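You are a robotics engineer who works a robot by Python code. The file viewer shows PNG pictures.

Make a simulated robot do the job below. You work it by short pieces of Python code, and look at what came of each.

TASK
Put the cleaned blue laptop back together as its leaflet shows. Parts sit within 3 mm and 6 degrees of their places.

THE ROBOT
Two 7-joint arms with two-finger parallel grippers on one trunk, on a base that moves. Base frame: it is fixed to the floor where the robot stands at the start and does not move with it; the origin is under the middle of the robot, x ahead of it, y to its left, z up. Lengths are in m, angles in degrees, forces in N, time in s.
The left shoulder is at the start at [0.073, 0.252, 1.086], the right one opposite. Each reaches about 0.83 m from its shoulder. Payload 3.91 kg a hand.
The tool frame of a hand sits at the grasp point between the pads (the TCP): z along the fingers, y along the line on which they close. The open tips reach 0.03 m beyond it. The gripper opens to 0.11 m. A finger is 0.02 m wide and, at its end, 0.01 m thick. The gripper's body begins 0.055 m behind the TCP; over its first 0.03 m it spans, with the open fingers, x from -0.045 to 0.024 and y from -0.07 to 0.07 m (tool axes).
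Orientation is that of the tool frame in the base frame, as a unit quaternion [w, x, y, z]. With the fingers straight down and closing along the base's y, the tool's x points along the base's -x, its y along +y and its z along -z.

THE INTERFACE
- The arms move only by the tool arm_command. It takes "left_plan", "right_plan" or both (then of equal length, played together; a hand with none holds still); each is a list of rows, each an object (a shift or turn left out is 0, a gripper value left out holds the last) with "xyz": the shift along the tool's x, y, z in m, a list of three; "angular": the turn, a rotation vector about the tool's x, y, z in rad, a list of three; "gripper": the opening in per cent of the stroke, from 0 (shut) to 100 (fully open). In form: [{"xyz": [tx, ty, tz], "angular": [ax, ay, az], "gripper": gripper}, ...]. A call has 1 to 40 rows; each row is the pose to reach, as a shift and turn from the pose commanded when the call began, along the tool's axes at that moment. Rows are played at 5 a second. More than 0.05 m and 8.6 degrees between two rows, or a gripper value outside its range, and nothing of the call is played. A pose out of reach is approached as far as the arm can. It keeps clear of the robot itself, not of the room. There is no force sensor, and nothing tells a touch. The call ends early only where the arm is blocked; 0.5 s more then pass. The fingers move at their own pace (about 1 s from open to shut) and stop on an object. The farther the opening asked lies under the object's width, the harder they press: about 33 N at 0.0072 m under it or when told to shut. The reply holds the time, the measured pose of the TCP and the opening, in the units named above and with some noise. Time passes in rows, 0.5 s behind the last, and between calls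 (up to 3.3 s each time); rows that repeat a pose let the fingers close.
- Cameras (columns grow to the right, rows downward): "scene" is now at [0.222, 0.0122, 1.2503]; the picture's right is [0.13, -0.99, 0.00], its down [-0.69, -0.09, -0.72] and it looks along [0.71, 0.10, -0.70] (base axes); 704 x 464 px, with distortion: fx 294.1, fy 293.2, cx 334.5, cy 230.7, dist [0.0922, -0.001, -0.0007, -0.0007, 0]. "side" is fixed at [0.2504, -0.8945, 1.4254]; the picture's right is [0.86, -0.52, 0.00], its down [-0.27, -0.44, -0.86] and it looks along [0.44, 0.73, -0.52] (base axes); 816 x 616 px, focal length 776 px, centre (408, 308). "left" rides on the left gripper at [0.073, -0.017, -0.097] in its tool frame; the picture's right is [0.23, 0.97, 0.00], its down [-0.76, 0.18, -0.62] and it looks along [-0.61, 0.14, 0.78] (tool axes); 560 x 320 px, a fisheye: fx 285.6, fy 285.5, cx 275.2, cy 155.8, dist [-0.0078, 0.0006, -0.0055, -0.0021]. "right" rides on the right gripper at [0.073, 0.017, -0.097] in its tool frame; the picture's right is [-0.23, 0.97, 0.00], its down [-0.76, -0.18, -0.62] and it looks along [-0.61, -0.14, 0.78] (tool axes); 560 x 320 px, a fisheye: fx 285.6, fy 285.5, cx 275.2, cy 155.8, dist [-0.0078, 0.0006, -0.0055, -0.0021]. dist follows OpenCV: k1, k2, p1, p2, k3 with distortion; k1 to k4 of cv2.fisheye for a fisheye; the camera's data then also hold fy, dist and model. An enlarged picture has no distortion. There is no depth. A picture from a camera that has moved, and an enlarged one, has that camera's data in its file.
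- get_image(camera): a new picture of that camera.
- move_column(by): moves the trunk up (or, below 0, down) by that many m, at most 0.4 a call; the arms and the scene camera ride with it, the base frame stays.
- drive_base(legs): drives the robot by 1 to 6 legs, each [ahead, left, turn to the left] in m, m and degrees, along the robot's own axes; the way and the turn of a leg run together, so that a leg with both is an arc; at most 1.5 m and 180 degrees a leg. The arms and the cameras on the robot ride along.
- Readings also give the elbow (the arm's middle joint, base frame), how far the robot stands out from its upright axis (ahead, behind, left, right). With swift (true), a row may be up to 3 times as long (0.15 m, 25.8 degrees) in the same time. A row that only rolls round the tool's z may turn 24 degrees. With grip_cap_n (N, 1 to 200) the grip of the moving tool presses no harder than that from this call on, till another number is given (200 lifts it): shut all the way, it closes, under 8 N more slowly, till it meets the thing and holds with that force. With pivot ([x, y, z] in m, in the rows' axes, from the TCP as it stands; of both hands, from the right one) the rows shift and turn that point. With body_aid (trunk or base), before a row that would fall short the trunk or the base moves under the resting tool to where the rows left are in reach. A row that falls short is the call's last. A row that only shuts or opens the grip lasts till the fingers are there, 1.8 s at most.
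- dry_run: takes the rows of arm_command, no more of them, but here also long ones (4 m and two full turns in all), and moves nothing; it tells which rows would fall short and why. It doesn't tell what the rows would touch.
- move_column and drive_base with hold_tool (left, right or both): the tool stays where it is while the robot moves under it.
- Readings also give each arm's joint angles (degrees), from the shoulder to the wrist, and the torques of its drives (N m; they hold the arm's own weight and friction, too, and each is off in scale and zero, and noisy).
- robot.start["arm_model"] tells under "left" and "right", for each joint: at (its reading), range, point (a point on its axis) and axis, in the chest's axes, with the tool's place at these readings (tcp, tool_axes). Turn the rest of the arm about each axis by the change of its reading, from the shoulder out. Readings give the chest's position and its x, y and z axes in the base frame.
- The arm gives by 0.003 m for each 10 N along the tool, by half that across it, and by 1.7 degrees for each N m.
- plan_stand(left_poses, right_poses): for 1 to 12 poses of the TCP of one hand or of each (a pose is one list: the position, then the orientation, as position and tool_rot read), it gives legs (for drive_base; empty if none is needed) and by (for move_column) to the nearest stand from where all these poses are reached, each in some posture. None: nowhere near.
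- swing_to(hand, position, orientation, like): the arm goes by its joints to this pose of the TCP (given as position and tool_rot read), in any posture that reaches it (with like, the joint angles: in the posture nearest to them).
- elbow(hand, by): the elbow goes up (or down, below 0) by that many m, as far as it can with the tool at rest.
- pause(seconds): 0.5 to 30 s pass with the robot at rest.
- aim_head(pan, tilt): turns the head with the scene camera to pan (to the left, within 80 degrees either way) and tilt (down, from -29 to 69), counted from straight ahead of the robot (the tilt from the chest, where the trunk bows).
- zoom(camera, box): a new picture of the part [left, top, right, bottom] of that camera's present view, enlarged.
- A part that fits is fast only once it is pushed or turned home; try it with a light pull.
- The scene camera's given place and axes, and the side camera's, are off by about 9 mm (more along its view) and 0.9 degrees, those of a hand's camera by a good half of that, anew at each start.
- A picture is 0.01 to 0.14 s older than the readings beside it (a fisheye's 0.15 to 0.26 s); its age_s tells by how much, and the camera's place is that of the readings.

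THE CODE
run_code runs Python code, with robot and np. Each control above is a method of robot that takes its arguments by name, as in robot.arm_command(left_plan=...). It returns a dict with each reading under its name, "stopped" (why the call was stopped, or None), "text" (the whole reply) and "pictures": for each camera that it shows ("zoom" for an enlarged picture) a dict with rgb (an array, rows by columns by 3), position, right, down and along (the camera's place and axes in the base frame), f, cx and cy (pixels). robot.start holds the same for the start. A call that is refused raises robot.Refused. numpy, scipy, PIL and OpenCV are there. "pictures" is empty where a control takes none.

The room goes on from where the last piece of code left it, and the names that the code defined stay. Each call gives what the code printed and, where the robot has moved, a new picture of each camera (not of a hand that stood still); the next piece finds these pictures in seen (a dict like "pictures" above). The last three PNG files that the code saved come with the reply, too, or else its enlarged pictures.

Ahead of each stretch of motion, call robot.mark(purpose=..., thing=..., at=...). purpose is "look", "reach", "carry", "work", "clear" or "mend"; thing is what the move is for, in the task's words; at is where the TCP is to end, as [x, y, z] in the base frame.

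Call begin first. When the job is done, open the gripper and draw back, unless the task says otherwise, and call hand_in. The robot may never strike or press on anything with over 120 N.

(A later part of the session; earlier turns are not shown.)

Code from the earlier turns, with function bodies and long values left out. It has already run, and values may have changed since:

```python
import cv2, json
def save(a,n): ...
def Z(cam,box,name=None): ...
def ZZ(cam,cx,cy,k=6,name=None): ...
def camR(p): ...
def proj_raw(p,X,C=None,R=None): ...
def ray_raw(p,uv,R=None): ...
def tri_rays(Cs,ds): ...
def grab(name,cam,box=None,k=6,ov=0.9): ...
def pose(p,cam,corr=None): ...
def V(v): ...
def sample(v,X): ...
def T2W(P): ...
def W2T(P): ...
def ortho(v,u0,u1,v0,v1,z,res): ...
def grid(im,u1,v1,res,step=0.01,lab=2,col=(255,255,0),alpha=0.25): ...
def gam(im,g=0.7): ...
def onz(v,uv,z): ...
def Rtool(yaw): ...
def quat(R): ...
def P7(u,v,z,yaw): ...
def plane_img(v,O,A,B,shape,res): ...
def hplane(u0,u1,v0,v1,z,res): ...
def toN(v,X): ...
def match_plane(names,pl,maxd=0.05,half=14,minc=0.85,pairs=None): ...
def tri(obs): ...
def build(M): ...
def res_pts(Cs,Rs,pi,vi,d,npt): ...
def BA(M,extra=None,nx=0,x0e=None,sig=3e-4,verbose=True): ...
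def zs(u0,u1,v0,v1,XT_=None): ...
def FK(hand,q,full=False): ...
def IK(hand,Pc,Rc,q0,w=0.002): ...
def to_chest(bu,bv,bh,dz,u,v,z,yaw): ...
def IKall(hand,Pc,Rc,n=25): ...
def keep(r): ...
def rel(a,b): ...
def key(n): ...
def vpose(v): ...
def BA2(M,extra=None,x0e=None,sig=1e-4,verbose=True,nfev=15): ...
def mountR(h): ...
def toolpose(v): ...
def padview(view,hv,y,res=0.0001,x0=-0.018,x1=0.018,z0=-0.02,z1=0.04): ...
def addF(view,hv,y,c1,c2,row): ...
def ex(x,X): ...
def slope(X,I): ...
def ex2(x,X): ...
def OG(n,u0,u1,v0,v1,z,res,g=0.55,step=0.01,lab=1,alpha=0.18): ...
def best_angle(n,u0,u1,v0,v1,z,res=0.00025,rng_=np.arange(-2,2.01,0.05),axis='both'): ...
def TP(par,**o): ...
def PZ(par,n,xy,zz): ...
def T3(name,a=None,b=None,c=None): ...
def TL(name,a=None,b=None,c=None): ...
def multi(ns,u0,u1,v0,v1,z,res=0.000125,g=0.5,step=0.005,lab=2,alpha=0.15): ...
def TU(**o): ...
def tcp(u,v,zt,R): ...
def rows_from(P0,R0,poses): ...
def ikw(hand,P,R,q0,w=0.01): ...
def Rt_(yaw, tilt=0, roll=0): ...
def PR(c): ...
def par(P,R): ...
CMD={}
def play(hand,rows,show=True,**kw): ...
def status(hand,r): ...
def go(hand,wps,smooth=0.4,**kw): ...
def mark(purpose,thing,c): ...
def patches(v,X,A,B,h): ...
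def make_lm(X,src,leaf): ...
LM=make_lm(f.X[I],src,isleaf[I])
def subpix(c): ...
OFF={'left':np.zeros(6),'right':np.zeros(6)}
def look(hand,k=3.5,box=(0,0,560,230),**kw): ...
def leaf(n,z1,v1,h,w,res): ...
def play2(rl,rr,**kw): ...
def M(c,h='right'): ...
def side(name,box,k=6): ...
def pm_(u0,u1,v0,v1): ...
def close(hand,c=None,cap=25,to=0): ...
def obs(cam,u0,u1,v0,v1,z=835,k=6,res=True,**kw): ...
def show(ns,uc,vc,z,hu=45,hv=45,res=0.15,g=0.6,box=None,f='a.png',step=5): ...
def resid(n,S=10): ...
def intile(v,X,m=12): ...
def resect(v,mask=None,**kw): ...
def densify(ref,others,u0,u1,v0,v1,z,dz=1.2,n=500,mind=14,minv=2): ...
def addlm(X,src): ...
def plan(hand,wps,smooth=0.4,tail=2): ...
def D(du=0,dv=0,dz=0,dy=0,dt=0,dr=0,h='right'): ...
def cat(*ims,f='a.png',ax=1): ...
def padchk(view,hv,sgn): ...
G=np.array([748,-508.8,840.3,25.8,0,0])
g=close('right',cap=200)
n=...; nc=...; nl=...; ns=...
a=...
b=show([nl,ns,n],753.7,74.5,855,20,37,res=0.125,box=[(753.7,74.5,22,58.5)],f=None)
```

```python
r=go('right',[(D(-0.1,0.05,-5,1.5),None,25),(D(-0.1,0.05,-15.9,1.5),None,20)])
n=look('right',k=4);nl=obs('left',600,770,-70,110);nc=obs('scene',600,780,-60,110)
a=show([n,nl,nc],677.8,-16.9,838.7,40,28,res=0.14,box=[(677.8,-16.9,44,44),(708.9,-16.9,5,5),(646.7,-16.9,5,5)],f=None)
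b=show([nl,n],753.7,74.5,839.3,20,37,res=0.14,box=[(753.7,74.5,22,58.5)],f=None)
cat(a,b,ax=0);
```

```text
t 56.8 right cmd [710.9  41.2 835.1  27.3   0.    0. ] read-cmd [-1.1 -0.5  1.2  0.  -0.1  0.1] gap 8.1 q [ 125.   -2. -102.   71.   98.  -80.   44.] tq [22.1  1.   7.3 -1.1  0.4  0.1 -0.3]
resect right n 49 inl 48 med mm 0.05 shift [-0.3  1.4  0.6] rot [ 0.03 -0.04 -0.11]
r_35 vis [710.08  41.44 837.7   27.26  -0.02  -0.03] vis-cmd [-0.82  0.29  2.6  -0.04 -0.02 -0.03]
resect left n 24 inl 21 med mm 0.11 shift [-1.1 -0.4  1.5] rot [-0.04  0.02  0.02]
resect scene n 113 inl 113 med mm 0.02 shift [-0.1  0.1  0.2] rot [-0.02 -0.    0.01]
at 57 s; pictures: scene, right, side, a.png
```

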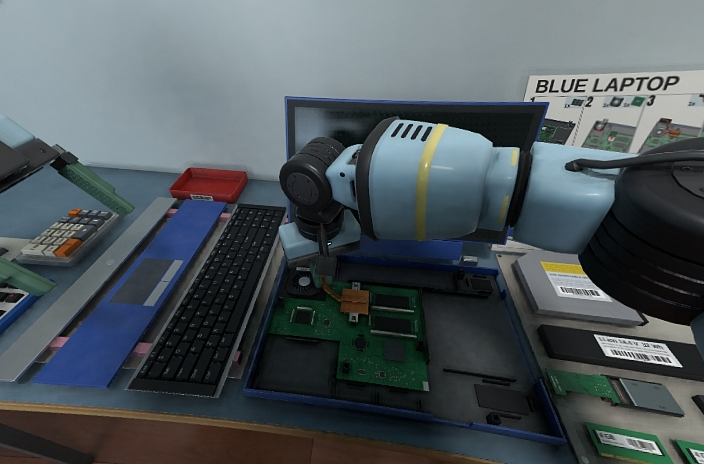

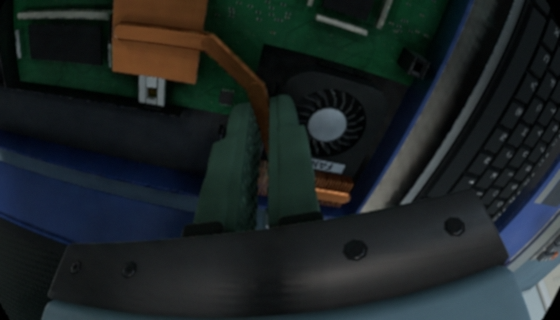

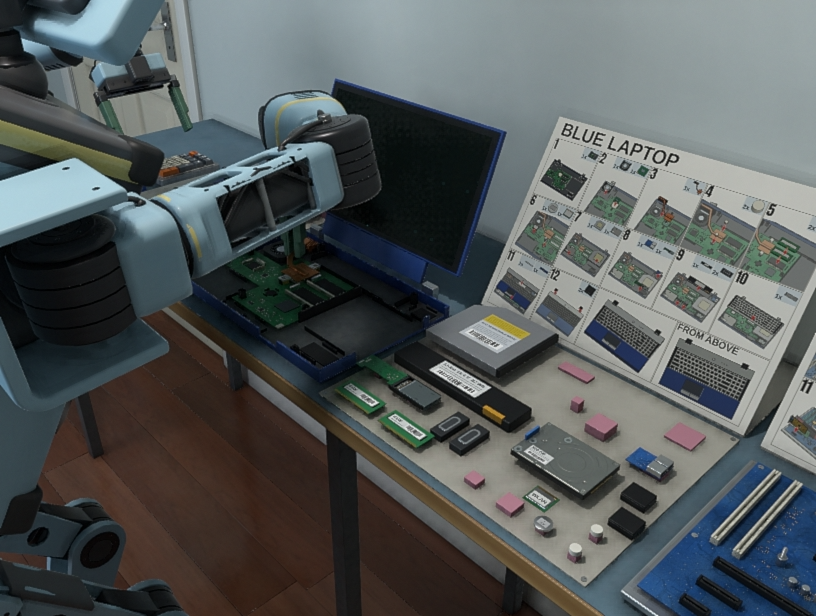

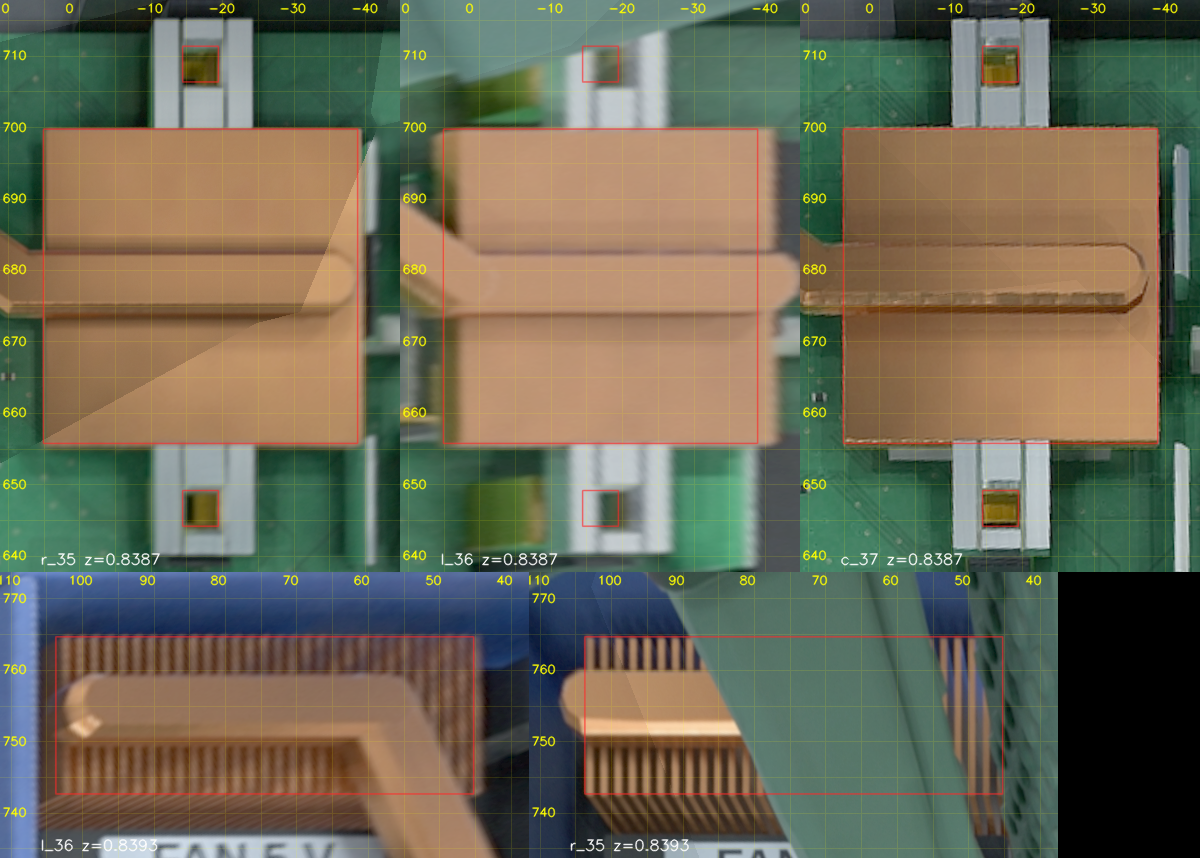

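```python
mark('clear','heat sink',D(dz=8))
r=play('right',np.array([np.r_[CMD['right'],14]]),show=False)
nl=obs('left',600,770,-70,110)
OFF['right']=np.array([-0.4,0.3,2.2,0,0,0])
mark('work','heat sink',[677.8,-10,840,27.3])
r=go('right',[(D(dz=11),14,40),(M([677.8,-10,849,20]),4,80),(M([677.8,-10,843,20]),4,30),(M([677.8,-10,835.5,20]),4,12)],tail=1)
n=look('right',k=4);nl2=obs('left',600,770,-70,110);nc=obs('scene',600,780,-60,110)
a=show([nl,nl2,n],677.8,-16.9,837.4,40,28,res=0.14,box=[(677.8,-16.9,44,44),(708.9,-16.9,5,5),(646.7,-16.9,5,5)],f=None)
b=show([nl,nl2],753.7,74.5,837.6,20,37,res=0.14,box=[(753.7,74.5,22,58.5)],f=None)
cat(a,b,ax=0);
```

```text
resect left n 23 inl 22 med mm 0.1 shift [-1.1 -0.1  1.6] rot [-0.04  0.04  0.01]
t 60.5 right cmd [678.2 -10.3 833.3  20.    0.    0. ] read-cmd [-0.   1.1  6.3 -0.   0.3 -0.3] gap 3.4 q [ 127.    8. -103.   89.   96.  -78.   58.] tq [15.9  2.   3.2 -0.7  0.1  0.  -0.3]
resect right n 90 inl 87 med mm 0.03 shift [0.1 0.5 0.6] rot [ 0.06 -0.12  0.  ]
r_39 vis [677.07  -8.91 841.27  20.15   0.34  -0.22] vis-cmd [-1.13  1.39  7.97  0.15  0.34 -0.22]
resect left n 24 inl 22 med mm 0.11 shift [ 0.9 -0.9  1.2] rot [-0.09 -0.07 -0.08]
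resect scene n 105 inl 105 med mm 0.02 shift [-0.1  0.1  0.2] rot [-0.01 -0.    0.  ]
at 61 s; pictures: scene, right, side, a.png
```

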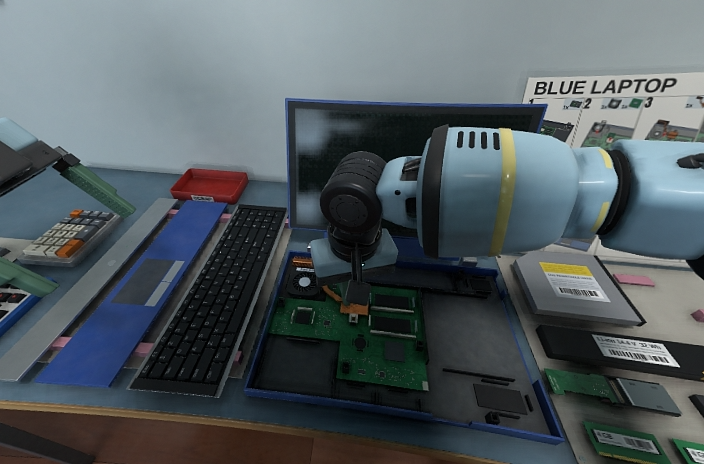

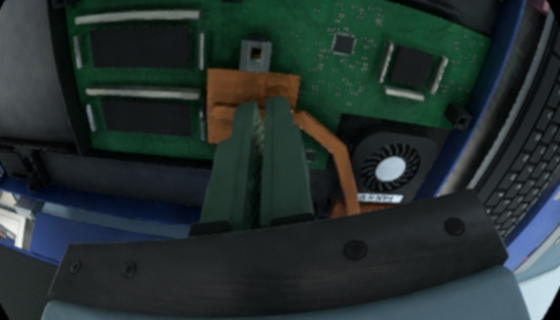

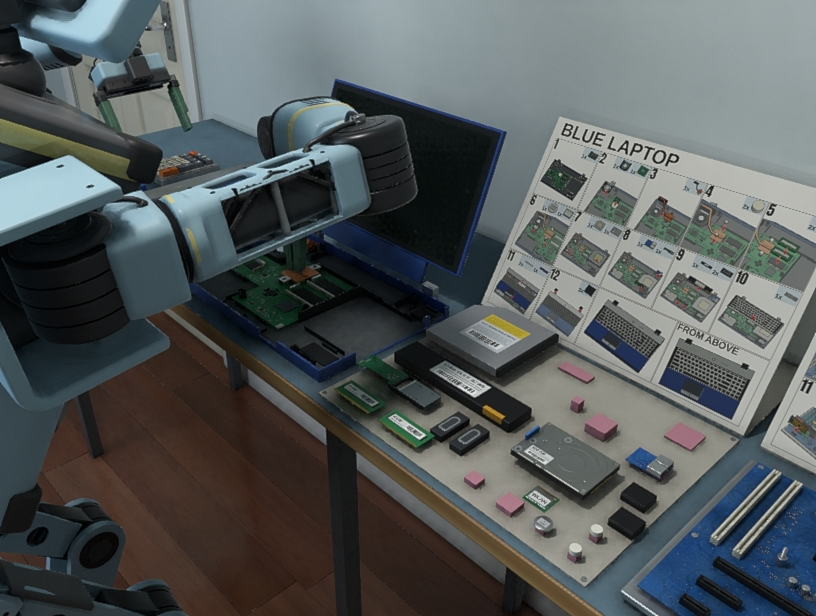

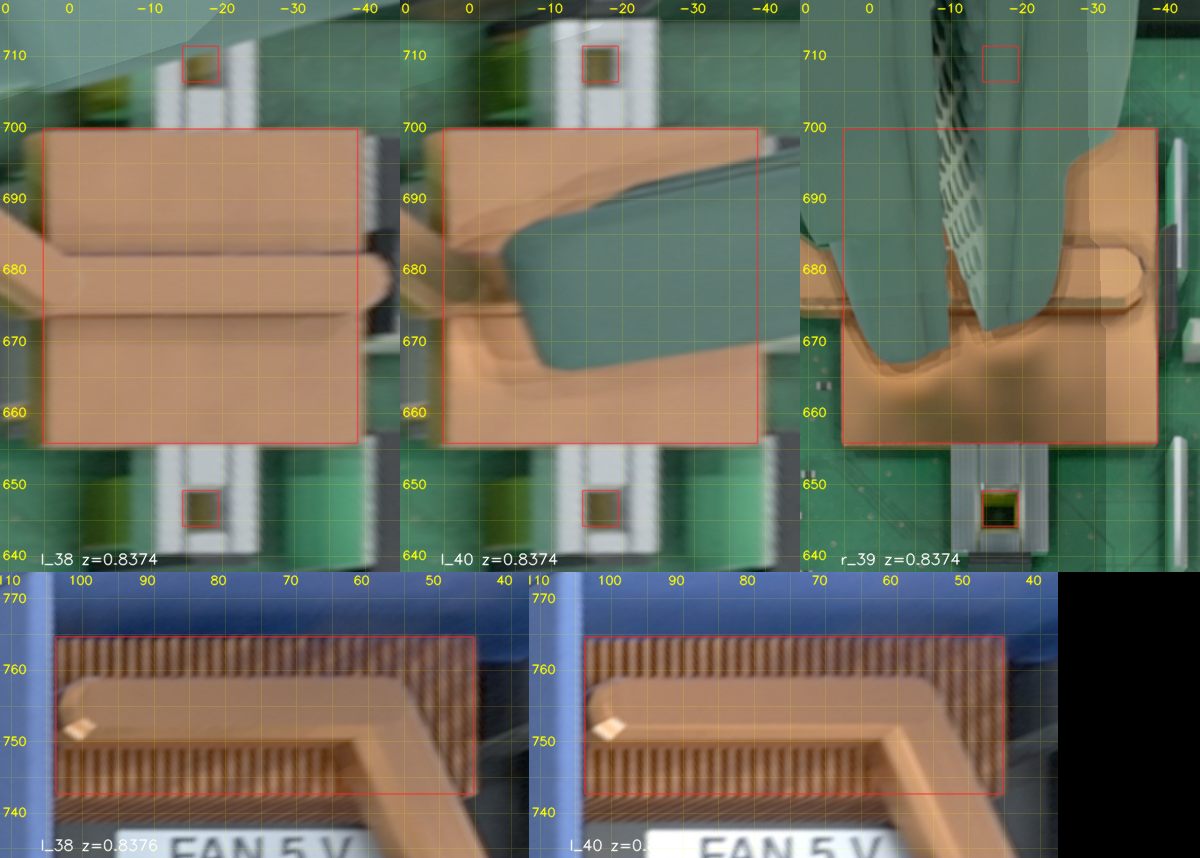

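```python
ns=obs('side',525,580,-675,-645)
a=show([ns,'right1','r_2'],552,-661,840.5,32,18,res=0.1,box=[(533.8,-660.9,12,12),(569.7,-660.9,12,12)],f=None,g=0.9)
p=ZZ('side',585,543,12)
cat(a,p['rgb'][:,150:700]);
```

```text
at 61 s; pictures: a.png
```

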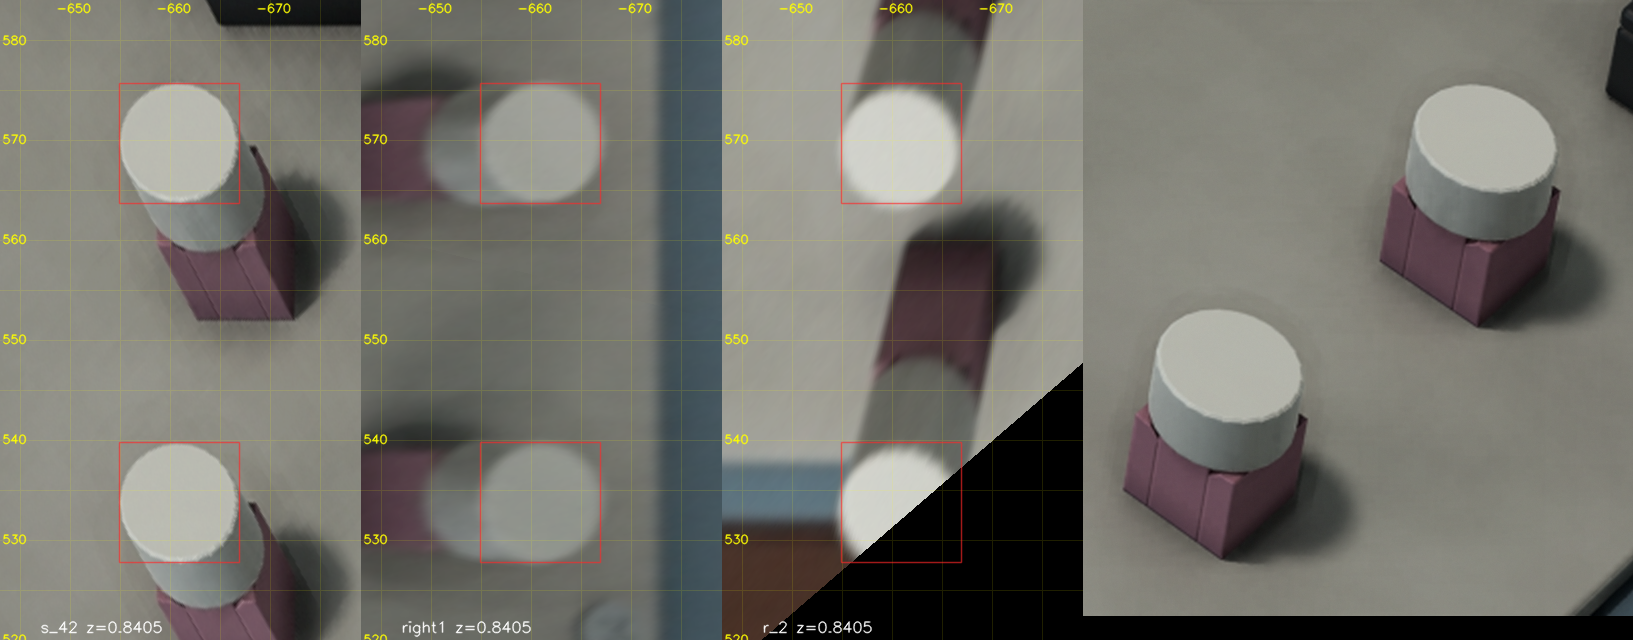

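```python
def rise_to(dz=35): 
    c=CMD['right'].copy();c[2]+=dz;return c
OFF['right']=np.array([-0.6,0,2.4,0,0,0])
G=np.array([569.7,-660.8,836.8,0,0,0])
mark('reach','push pin',G)
r=go('right',[(M([677.8,-10,870,20]),10,80),(M([660,-120,888,15]),24,220),(M([575,-625,885,0]),24,230),(M([569.7,-660.8,866,0]),24,100),(M([569.7,-660.8,848,0]),24,40)])
n=look('right',k=4);ns=obs('side',525,580,-675,-645)
show([n,ns],560,-661,840.5,32,30,res=0.13,box=[(533.8,-660.8,12,12),(569.7,-660.8,12,12)],g=0.8);
```

```text
t 65.6 right cmd [ 570.3 -660.8  845.6    0.     0.     0. ] read-cmd [ 1.   0.2  0.1 -0.  -0.2  0.1] gap 24.0 q [ 132.   92. -105.   89.   90.  -87.   -4.] tq [ 8.8 -2.6  8.8 -0.2  0.2  0.1 -0.3]
resect right n 78 inl 74 med mm 0.09 shift [-0.7  0.4  0.8] rot [-0.05 -0.07 -0.  ]
r_43 vis [ 570.06 -660.61  847.44   -0.02   -0.13    0.08] vis-cmd [-0.24  0.19  1.84 -0.02 -0.13  0.08]
at 66 s; pictures: scene, right, side, a.png
```

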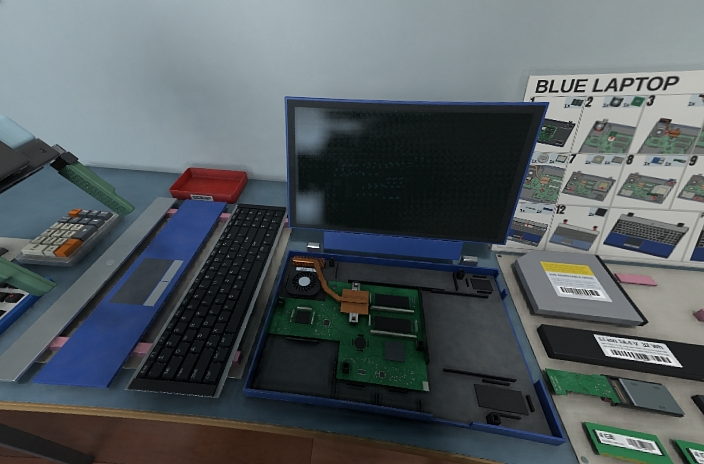

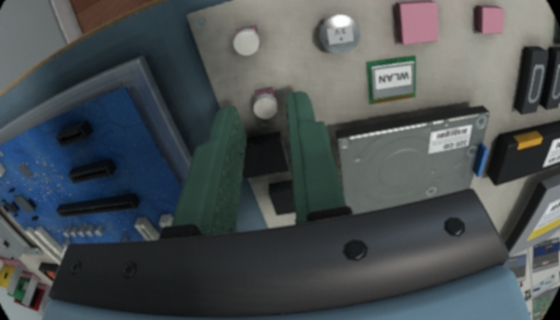

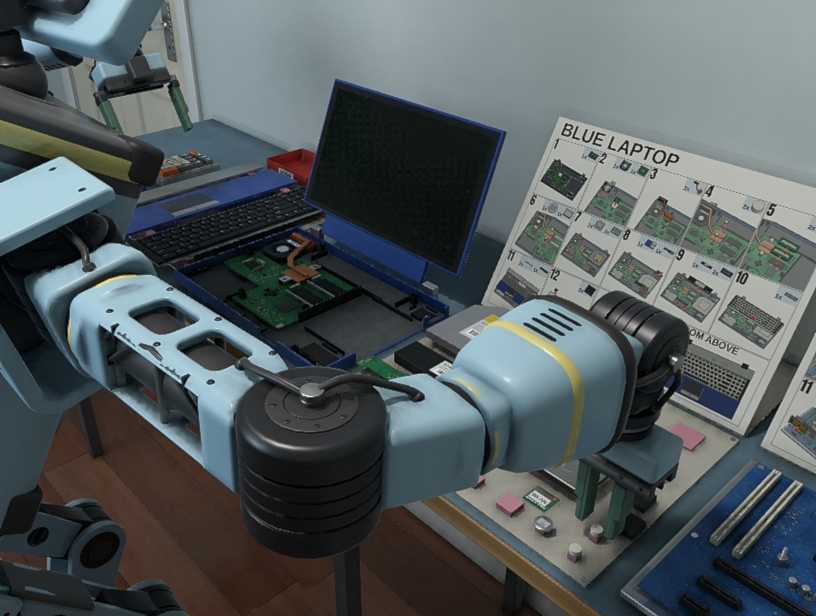

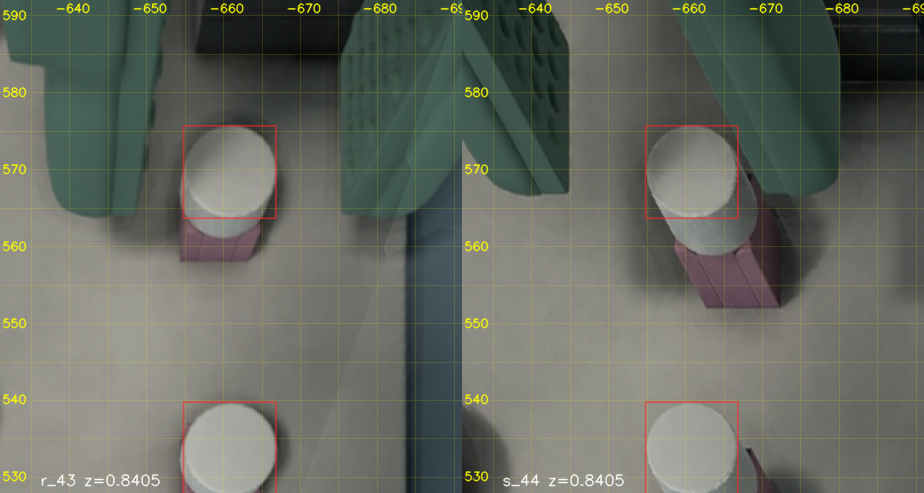

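```python
OFF['right'][3:]=0
r=go('right',[(M(G),22,30)],tail=1)
g=close('right',cap=200)
LM['on']&=~pm_(560,580,-670,-650)
if 8<g<14:
    mark('carry','push pin',[708.9,-16.9,839.5,0])
    OFF['right']=np.array([-0.5,0.4,2.2,0,0,0])
    r=go('right',[(D(dz=16),None,35),(M([585,-620,885,0]),None,120),(M([700,-55,885,0]),None,230),(M([708.9,-16.9,868,0]),None,90),(M([708.9,-16.9,852,0]),None,40)])
    n=look('right',k=4);nl=obs('left',600,770,-70,110);ns=obs('side',690,730,-30,0,z=845)
    t=V(n)['tip']
    def vview(n,uc,vc,z0,z1,ax,hw=15,res=0.07,g=0.7,zl=()):
        # vertical plane through (uc,vc); ax='u': plane spans u, ax='v': spans v
        B=T2W([1,0,0]) if ax=='u' else T2W([0,-1,0]);O=T2W(np.array([uc,vc,z1])/1000)-B*hw/1000
        im=gam(plane_img(n,O,np.array([0,0,-1.]),B,(int((z1-z0)/res),int(2*hw/res)),res/1000),g).copy();o=im.copy()
        for z in range(int(np.ceil(z0/5))*5,int(z1)+1,5):
            y=int(round((z1-z)/res));cv2.line(o,(0,y),(o.shape[1],y),(255,255,0),1);cv2.putText(im,str(z),(2,y),0,0.4,(255,255,0),1);cv2.putText(o,str(z),(2,y),0,0.4,(255,255,0),1)
        for d in range(-int(hw//5)*5,int(hw)+1,5): x=int(round((hw+d)/res));cv2.line(o,(x,0),(x,o.shape[0]),(255,60,60) if d==0 else (255,255,0),1)
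        im=cv2.addWeighted(o,0.3,im,0.7,0);cv2.putText(im,'%s %s'%(n,ax),(40,14),0,0.5,(255,255,255),1);return im
    cat(vview(nl,708.9,-16.9,830,865,'u'),vview(n,708.9,-16.9,830,865,'v'),vview(ns,708.9,-16.9,830,865,'u'),show([n],708.9,-16.9,t[2]+4.2,15,15,res=0.07,box=(708.9,-16.9,12,12),f=None));
```

```text
t 67.3 right cmd [ 569.9 -661.   835.     0.     0.     0. ] read-cmd [-0.3 -0.9  1.  -0.  -0.1  0.1] gap 22.8 q [ 131.   92. -105.   89.   90.  -85.   -4.] tq [ 7.9 -2.1  8.9 -0.1  0.2  0.1 -0.3]
t 67.8 right cmd [ 569.9 -661.   835.     0.     0.     0. ] read-cmd [-0.4 -0.7  0.9 -0.  -0.1  0.1] gap 10.3 q [ 131.   92. -105.   89.   90.  -85.   -4.] tq [ 8.1 -2.6  8.6 -0.5  0.2  0.1 -0.3]
t 73.1 right cmd [709.4 -17.3 849.8   0.    0.    0. ] read-cmd [ 0.7  0.  -1.1 -0.  -0.1  0.1] gap 10.3 q [ 127.    8. -103.   82.   98.  -80.   72.] tq [22.8  1.3  8.  -1.3  0.2  0.2 -0.3]
resect right n 78 inl 74 med mm 0.05 shift [-0.2  1.2  2.5] rot [-0.04 -0.06  0.01]
r_45 vis [709.34 -16.42 852.22   0.01  -0.07   0.04] vis-cmd [-0.06  0.88  2.42  0.01 -0.07  0.04]
resect left n 22 inl 20 med mm 0.1 shift [ 0.1 -0.5  0.1] rot [-0.07 -0.04 -0.05]
at 73 s; pictures: scene, right, side, a.png
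```

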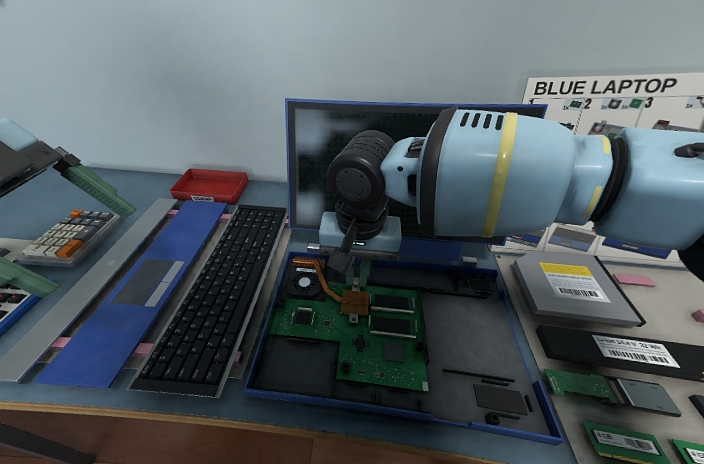

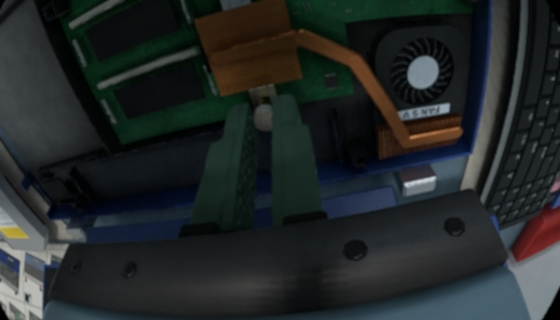

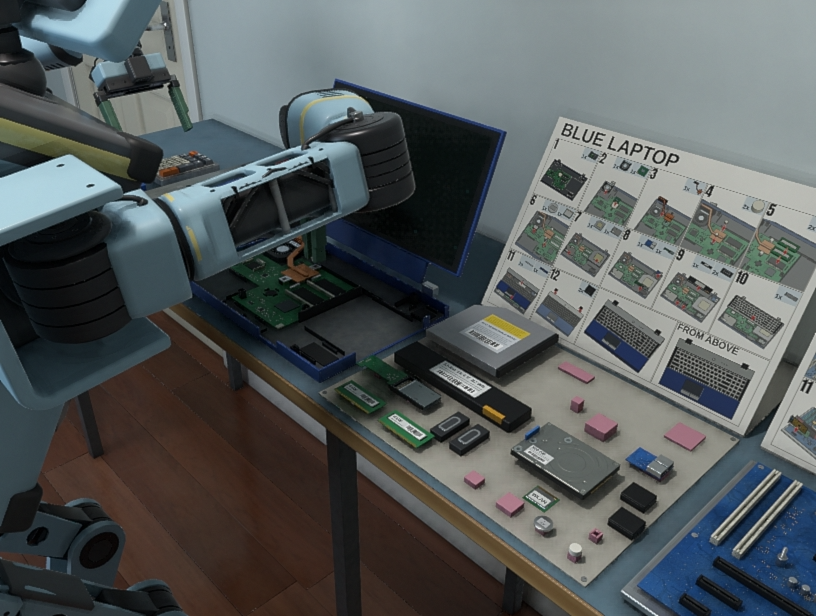

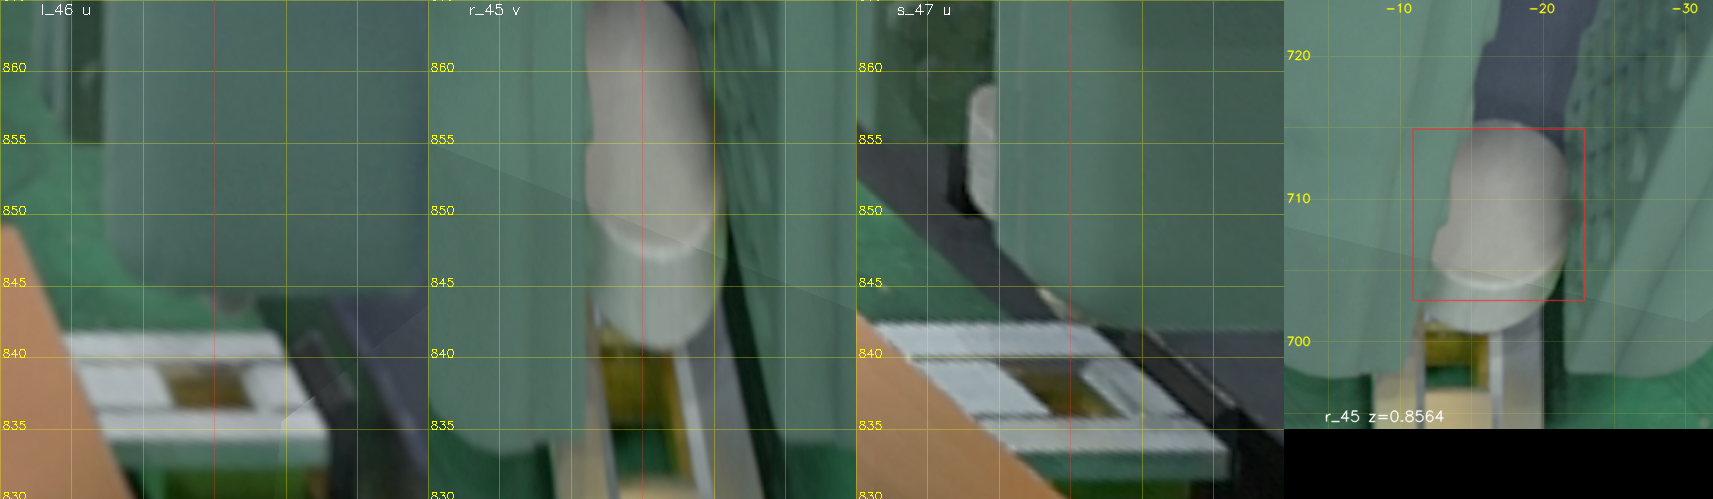

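```python
c0=CMD['right'].copy()
r=go('right',[(D(-0.75,-0.45,-4),None,20),(D(-0.75,-0.45,-10),None,12)],tail=1)
n=look('right',k=4)
if OFF['right'][2]<3.3:
    mark('work','push pin',[708.9,-16.9,839.2,0])
    r=go('right',[(D(dz=-8.5),None,10)],tail=1)
    n=look('right',k=4)
nl=obs('left',600,770,-70,110);ns=obs('side',690,730,-30,0,z=845);t=V(n)['tip']
cat(vview(nl,708.9,-16.9,830,855,'u'),vview(n,708.9,-16.9,830,855,'v'),vview(ns,708.9,-16.9,830,855,'u'),show([n],708.9,-16.9,t[2]+4.2,15,15,res=0.07,box=(708.9,-16.9,12,12),f=None));
```

```text
t 74.9 right cmd [708.6 -17.7 839.8   0.    0.    0. ] read-cmd [ 1.2  1.3  3.5  0.1  0.2 -0.1] gap 10.3 q [ 126.    8. -103.   82.   97.  -79.   72.] tq [18.3  0.7  5.8 -0.7  0.6  0.2 -0.4]
resect right n 110 inl 108 med mm 0.06 shift [-0.2  1.   0.3] rot [-0.  -0.  -0.1]
r_48 vis [708.16 -16.74 844.96  -0.03   0.25   0.02] vis-cmd [-0.49  1.01  5.16 -0.03  0.25  0.02]
resect left n 21 inl 18 med mm 0.1 shift [-0.  -0.5  0.3] rot [-0.05 -0.04 -0.01]
at 75 s; pictures: scene, right, side, a.png
```

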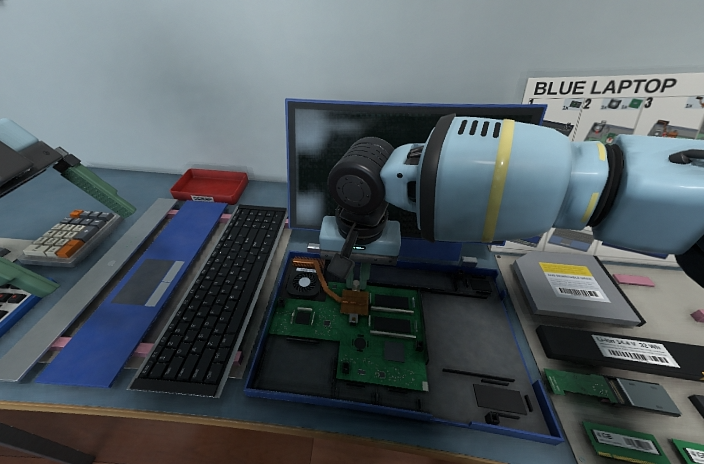

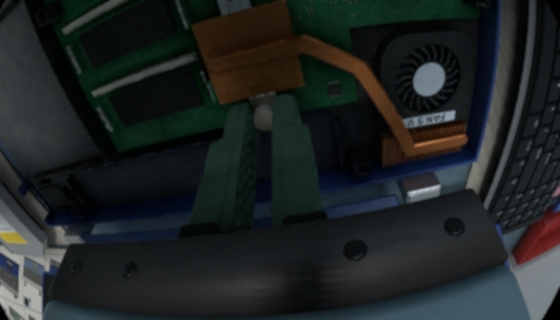

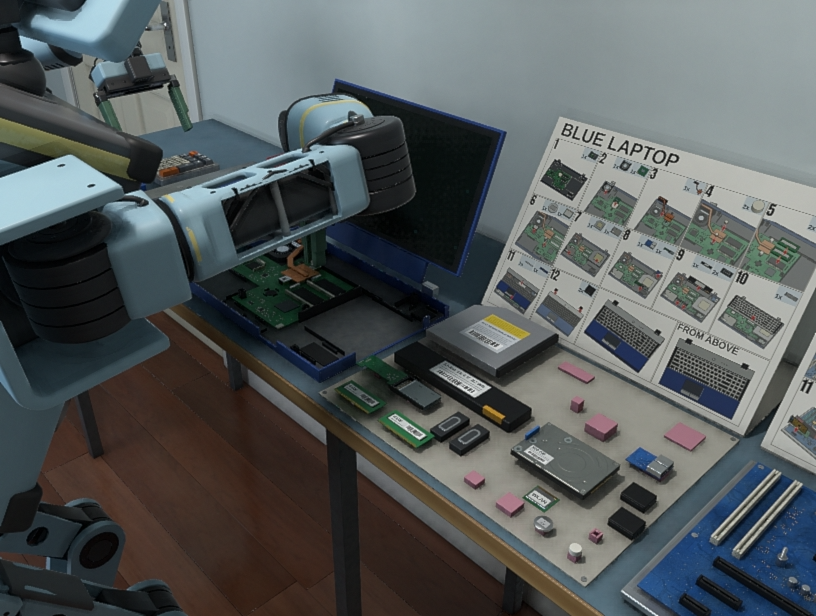

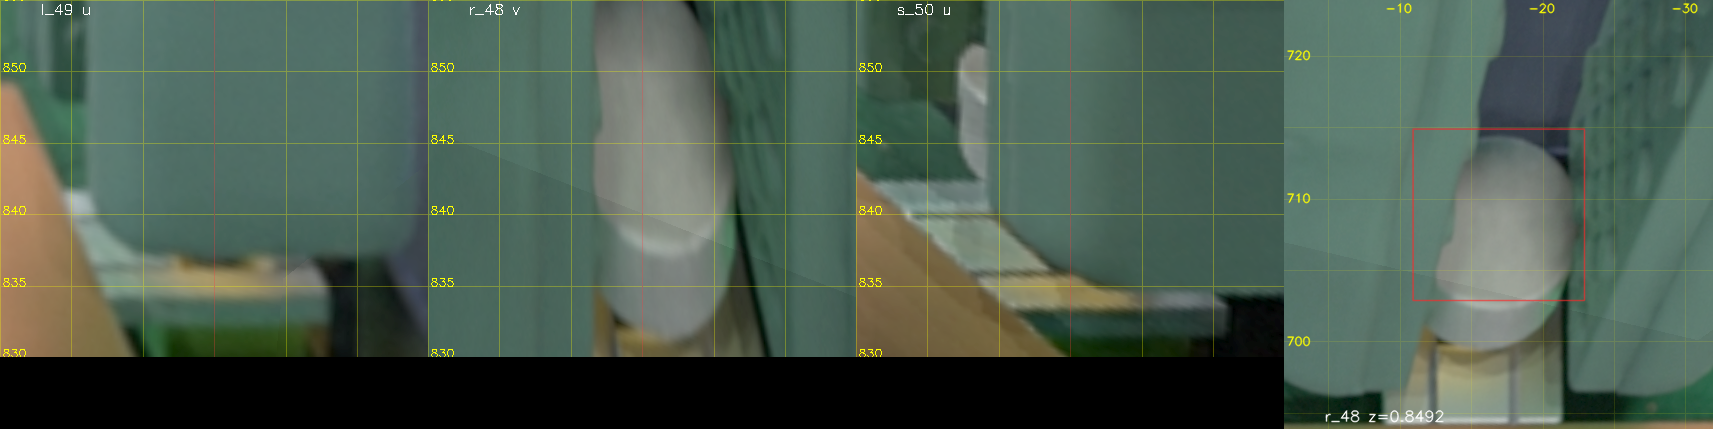

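```python
mark('work','push pin',[708.9,-16.9,839.2,0])
r=go('right',[(D(0.8,-0.1,-0.5),None,5),(D(1.0,-0.1,-3.5),None,8)],tail=1)
n=look('right',k=4)
nl=obs('left',600,770,-70,110);ns=obs('side',690,730,-30,0,z=845);t=V(n)['tip']
cat(vview(nl,708.9,-16.9,830,855,'u'),vview(n,708.9,-16.9,830,855,'v'),vview(ns,708.9,-16.9,830,855,'u'),show([n],708.9,-16.9,t[2]+4.2,15,15,res=0.07,box=(708.9,-16.9,12,12),f=None));
```

```text
t 76.5 right cmd [709.6 -17.8 836.3   0.    0.    0. ] read-cmd [ 0.8 -0.6  2.7  0.1 -0.   0.1] gap 10.3 q [ 126.    8. -103.   82.   97.  -79.   72.] tq [18.6  1.4  5.6 -1.3 -0.   0.7 -0.3]
resect right n 105 inl 103 med mm 0.05 shift [0.1 1.4 1.4] rot [-0.02 -0.09  0.01]
r_51 vis [708.27 -16.7  842.16   0.01   0.01   0.08] vis-cmd [-1.38  1.15  5.86  0.01  0.01  0.08]
resect left n 21 inl 18 med mm 0.12 shift [-0.2 -0.7  0.6] rot [-0.03 -0.03 -0.02]
at 77 s; pictures: scene, right, side, a.png
```

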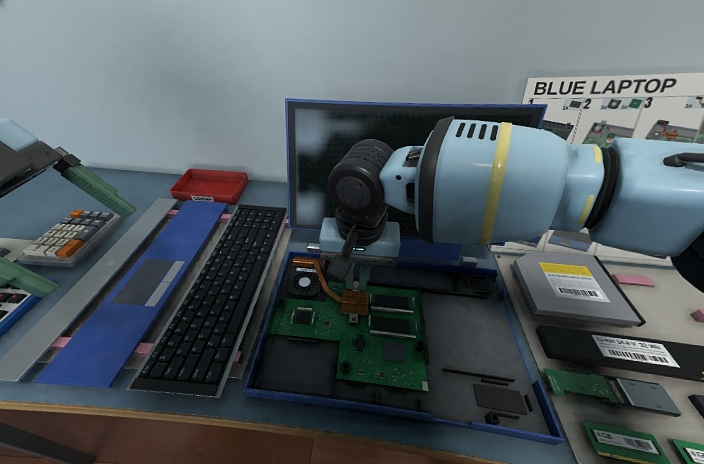

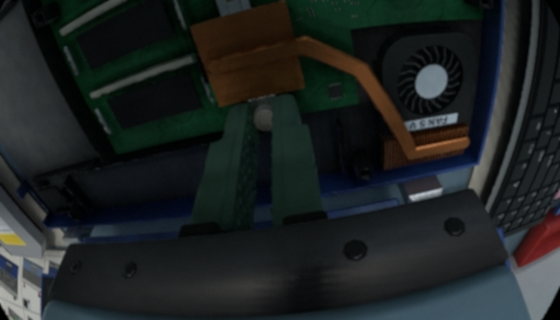

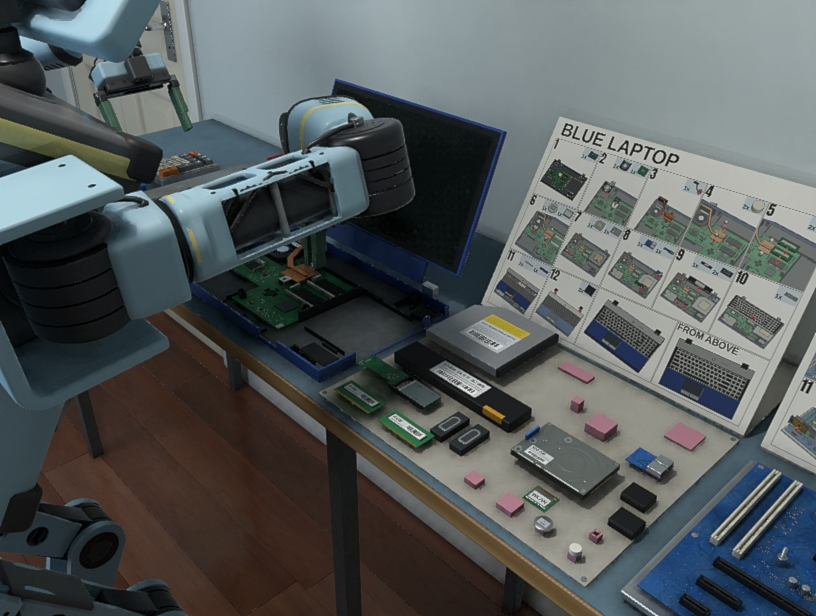

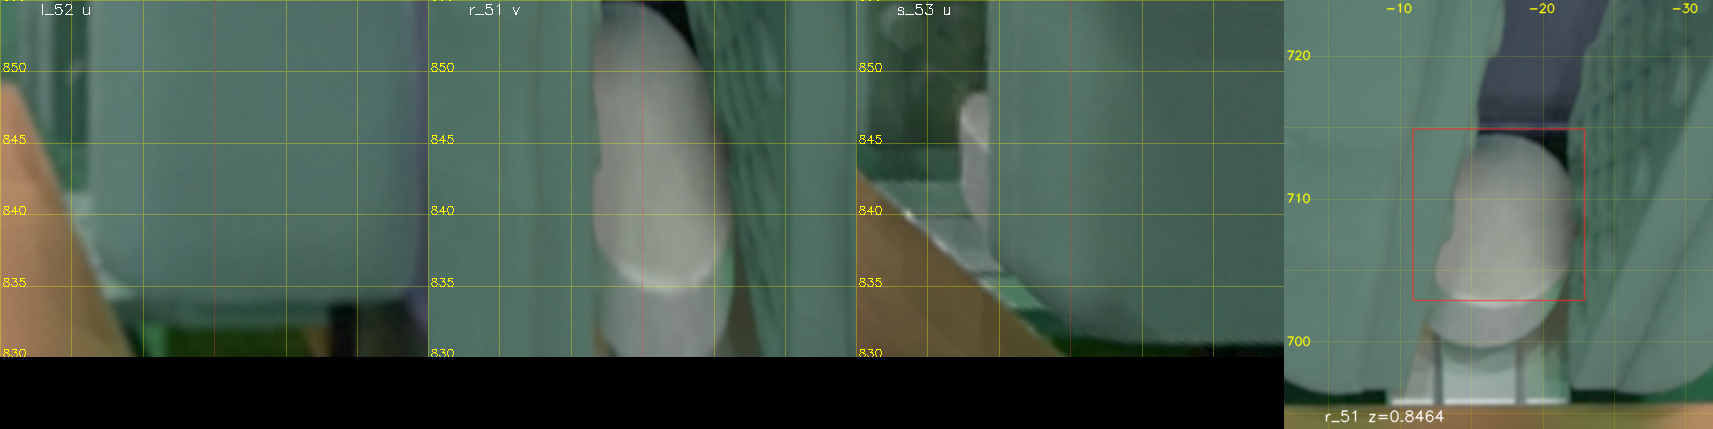

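```python
r=go('right',[(D(-0.4,0,-7),None,8)],tail=1)
n=look('right',k=4);z1=V(n)['tip'][2];n1=n
c=CMD['right'].copy();c[2]=z1-2.3+1.5;c[0]-=0.5
r=go('right',[(c,None,20)],tail=1)
n=look('right',k=4);t=V(n)['tip']
cat(show([n1],708.9,-16.9,843.4,15,15,res=0.07,box=(708.9,-16.9,12,12),f=None),show([n],708.9,-16.9,843.4,15,15,res=0.07,box=(708.9,-16.9,12,12),f=None));
```

```text
t 78.4 right cmd [709.2 -17.8 829.3   0.    0.    0. ] read-cmd [-0.1  1.   7.9 -0.   0.  -0.1] gap 10.3 q [ 126.    8. -103.   82.   97.  -78.   72.] tq [14.   1.2  1.7 -1.  -0.1  0.4 -0.4]
resect right n 105 inl 102 med mm 0.06 shift [-0.8  2.  -0.6] rot [-0.03 -0.05  0.01]
r_54 vis [708.5  -16.48 839.83   0.01   0.17  -0.13] vis-cmd [-0.75  1.37 10.53  0.01  0.17 -0.13]
t 79.9 right cmd [708.8 -17.8 839.    0.    0.    0. ] read-cmd [ 0.5  0.8 -1.8 -0.  -0.  -0. ] gap 10.3 q [ 127.    8. -104.   82.   98.  -78.   72.] tq [23.9  1.7  8.6 -0.7  0.7 -0.4 -0.3]
resect right n 103 inl 101 med mm 0.05 shift [-0.6  1.2  0.8] rot [-0.04  0.06  0.01]
r_55 vis [708.53 -16.66 839.83   0.02  -0.03   0.05] vis-cmd [-0.22  1.19  0.8   0.02 -0.03  0.05]
at 80 s; pictures: scene, side, a.png
```

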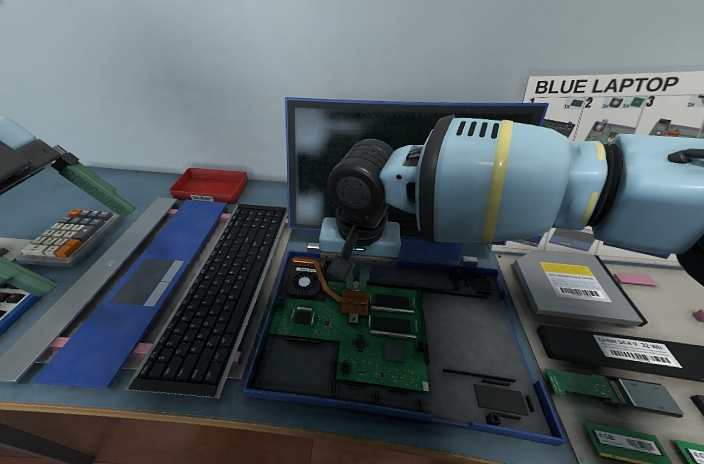

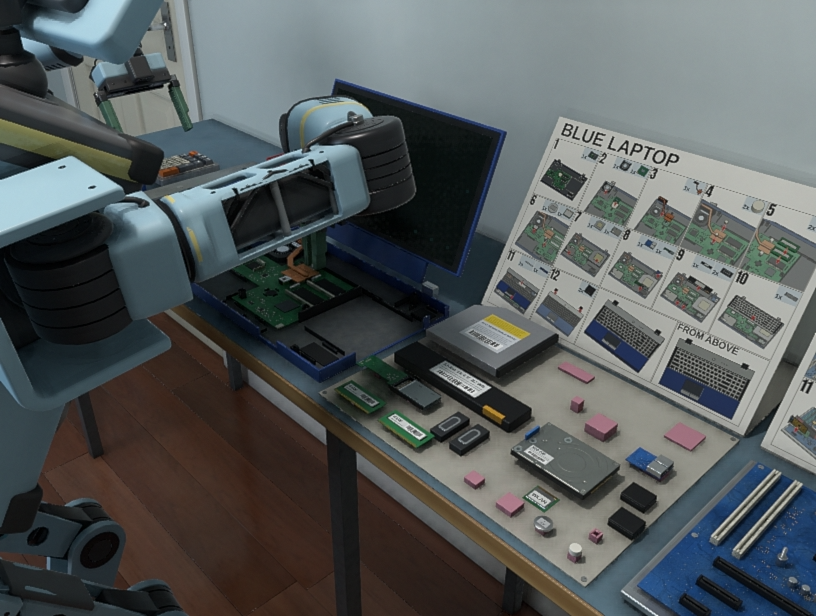

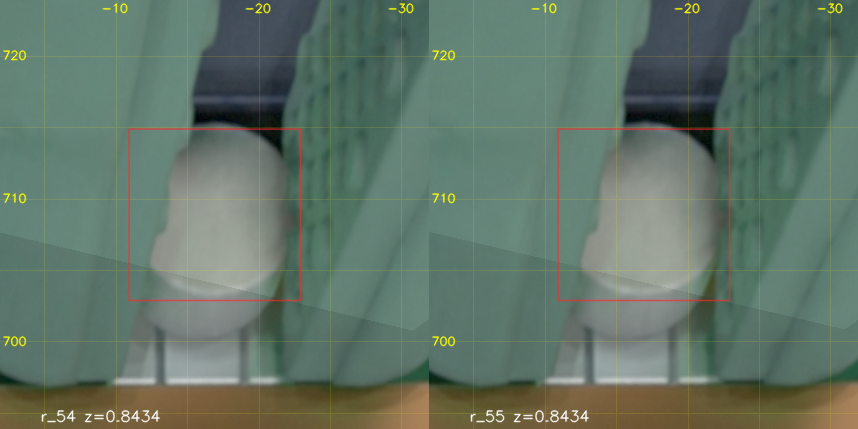

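```python
mark('clear','push pin',D(dz=30))
r=play('right',np.array([np.r_[D(dz=-1.3),20]]),show=False)
OFF['right']=np.array([-0.3,0.2,1.9,0,0,0])
G=np.array([533.8,-660.8,836.6,0,0,0])
mark('reach','push pin',G)
r=go('right',[(D(dz=32),24,70),(M([680,-120,888,0]),24,220),(M([542,-625,885,0]),24,230),(M([533.8,-660.8,866,0]),24,100),(M([533.8,-660.8,848,0]),24,40)])
n=look('right',k=4);ns=obs('side',525,580,-675,-645);nl=obs('left',600,770,-70,110);nc=obs('scene',630,730,-50,50)
cat(show([n,ns],534,-661,840.5,20,20,res=0.11,box=[(533.8,-660.8,12,12)],g=0.8,f=None),vview(nl,708.9,-16.9,828,853,'u'),show([nc],708.9,-16.9,843.8,15,15,res=0.08,box=(708.9,-16.9,12,12),f=None));
```

```text
t 85.7 right cmd [ 534.1 -661.   846.1    0.     0.     0. ] read-cmd [ 0.1  0.4 -0.2 -0.  -0.  -0. ] gap 24.3 q [ 137.   99. -106.   95.   87.  -90.   -4.] tq [ 6.2 -3.4  8.8  0.2  0.3  0.  -0.3]
resect right n 100 inl 97 med mm 0.09 shift [-0.1  1.1 -0.1] rot [ 0.04 -0.14 -0.  ]
r_56 vis [ 533.92 -660.05  848.02    0.      0.14    0.05] vis-cmd [-0.18  0.95  1.92  0.    0.14  0.05]
resect left n 30 inl 28 med mm 0.1 shift [ 0.1 -0.6  0.3] rot [-0.04 -0.01 -0.02]
resect scene n 93 inl 93 med mm 0.02 shift [0.  0.1 0.2] rot [-0.01  0.01 -0.01]
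at 86 s; pictures: scene, right, side, a.png
```

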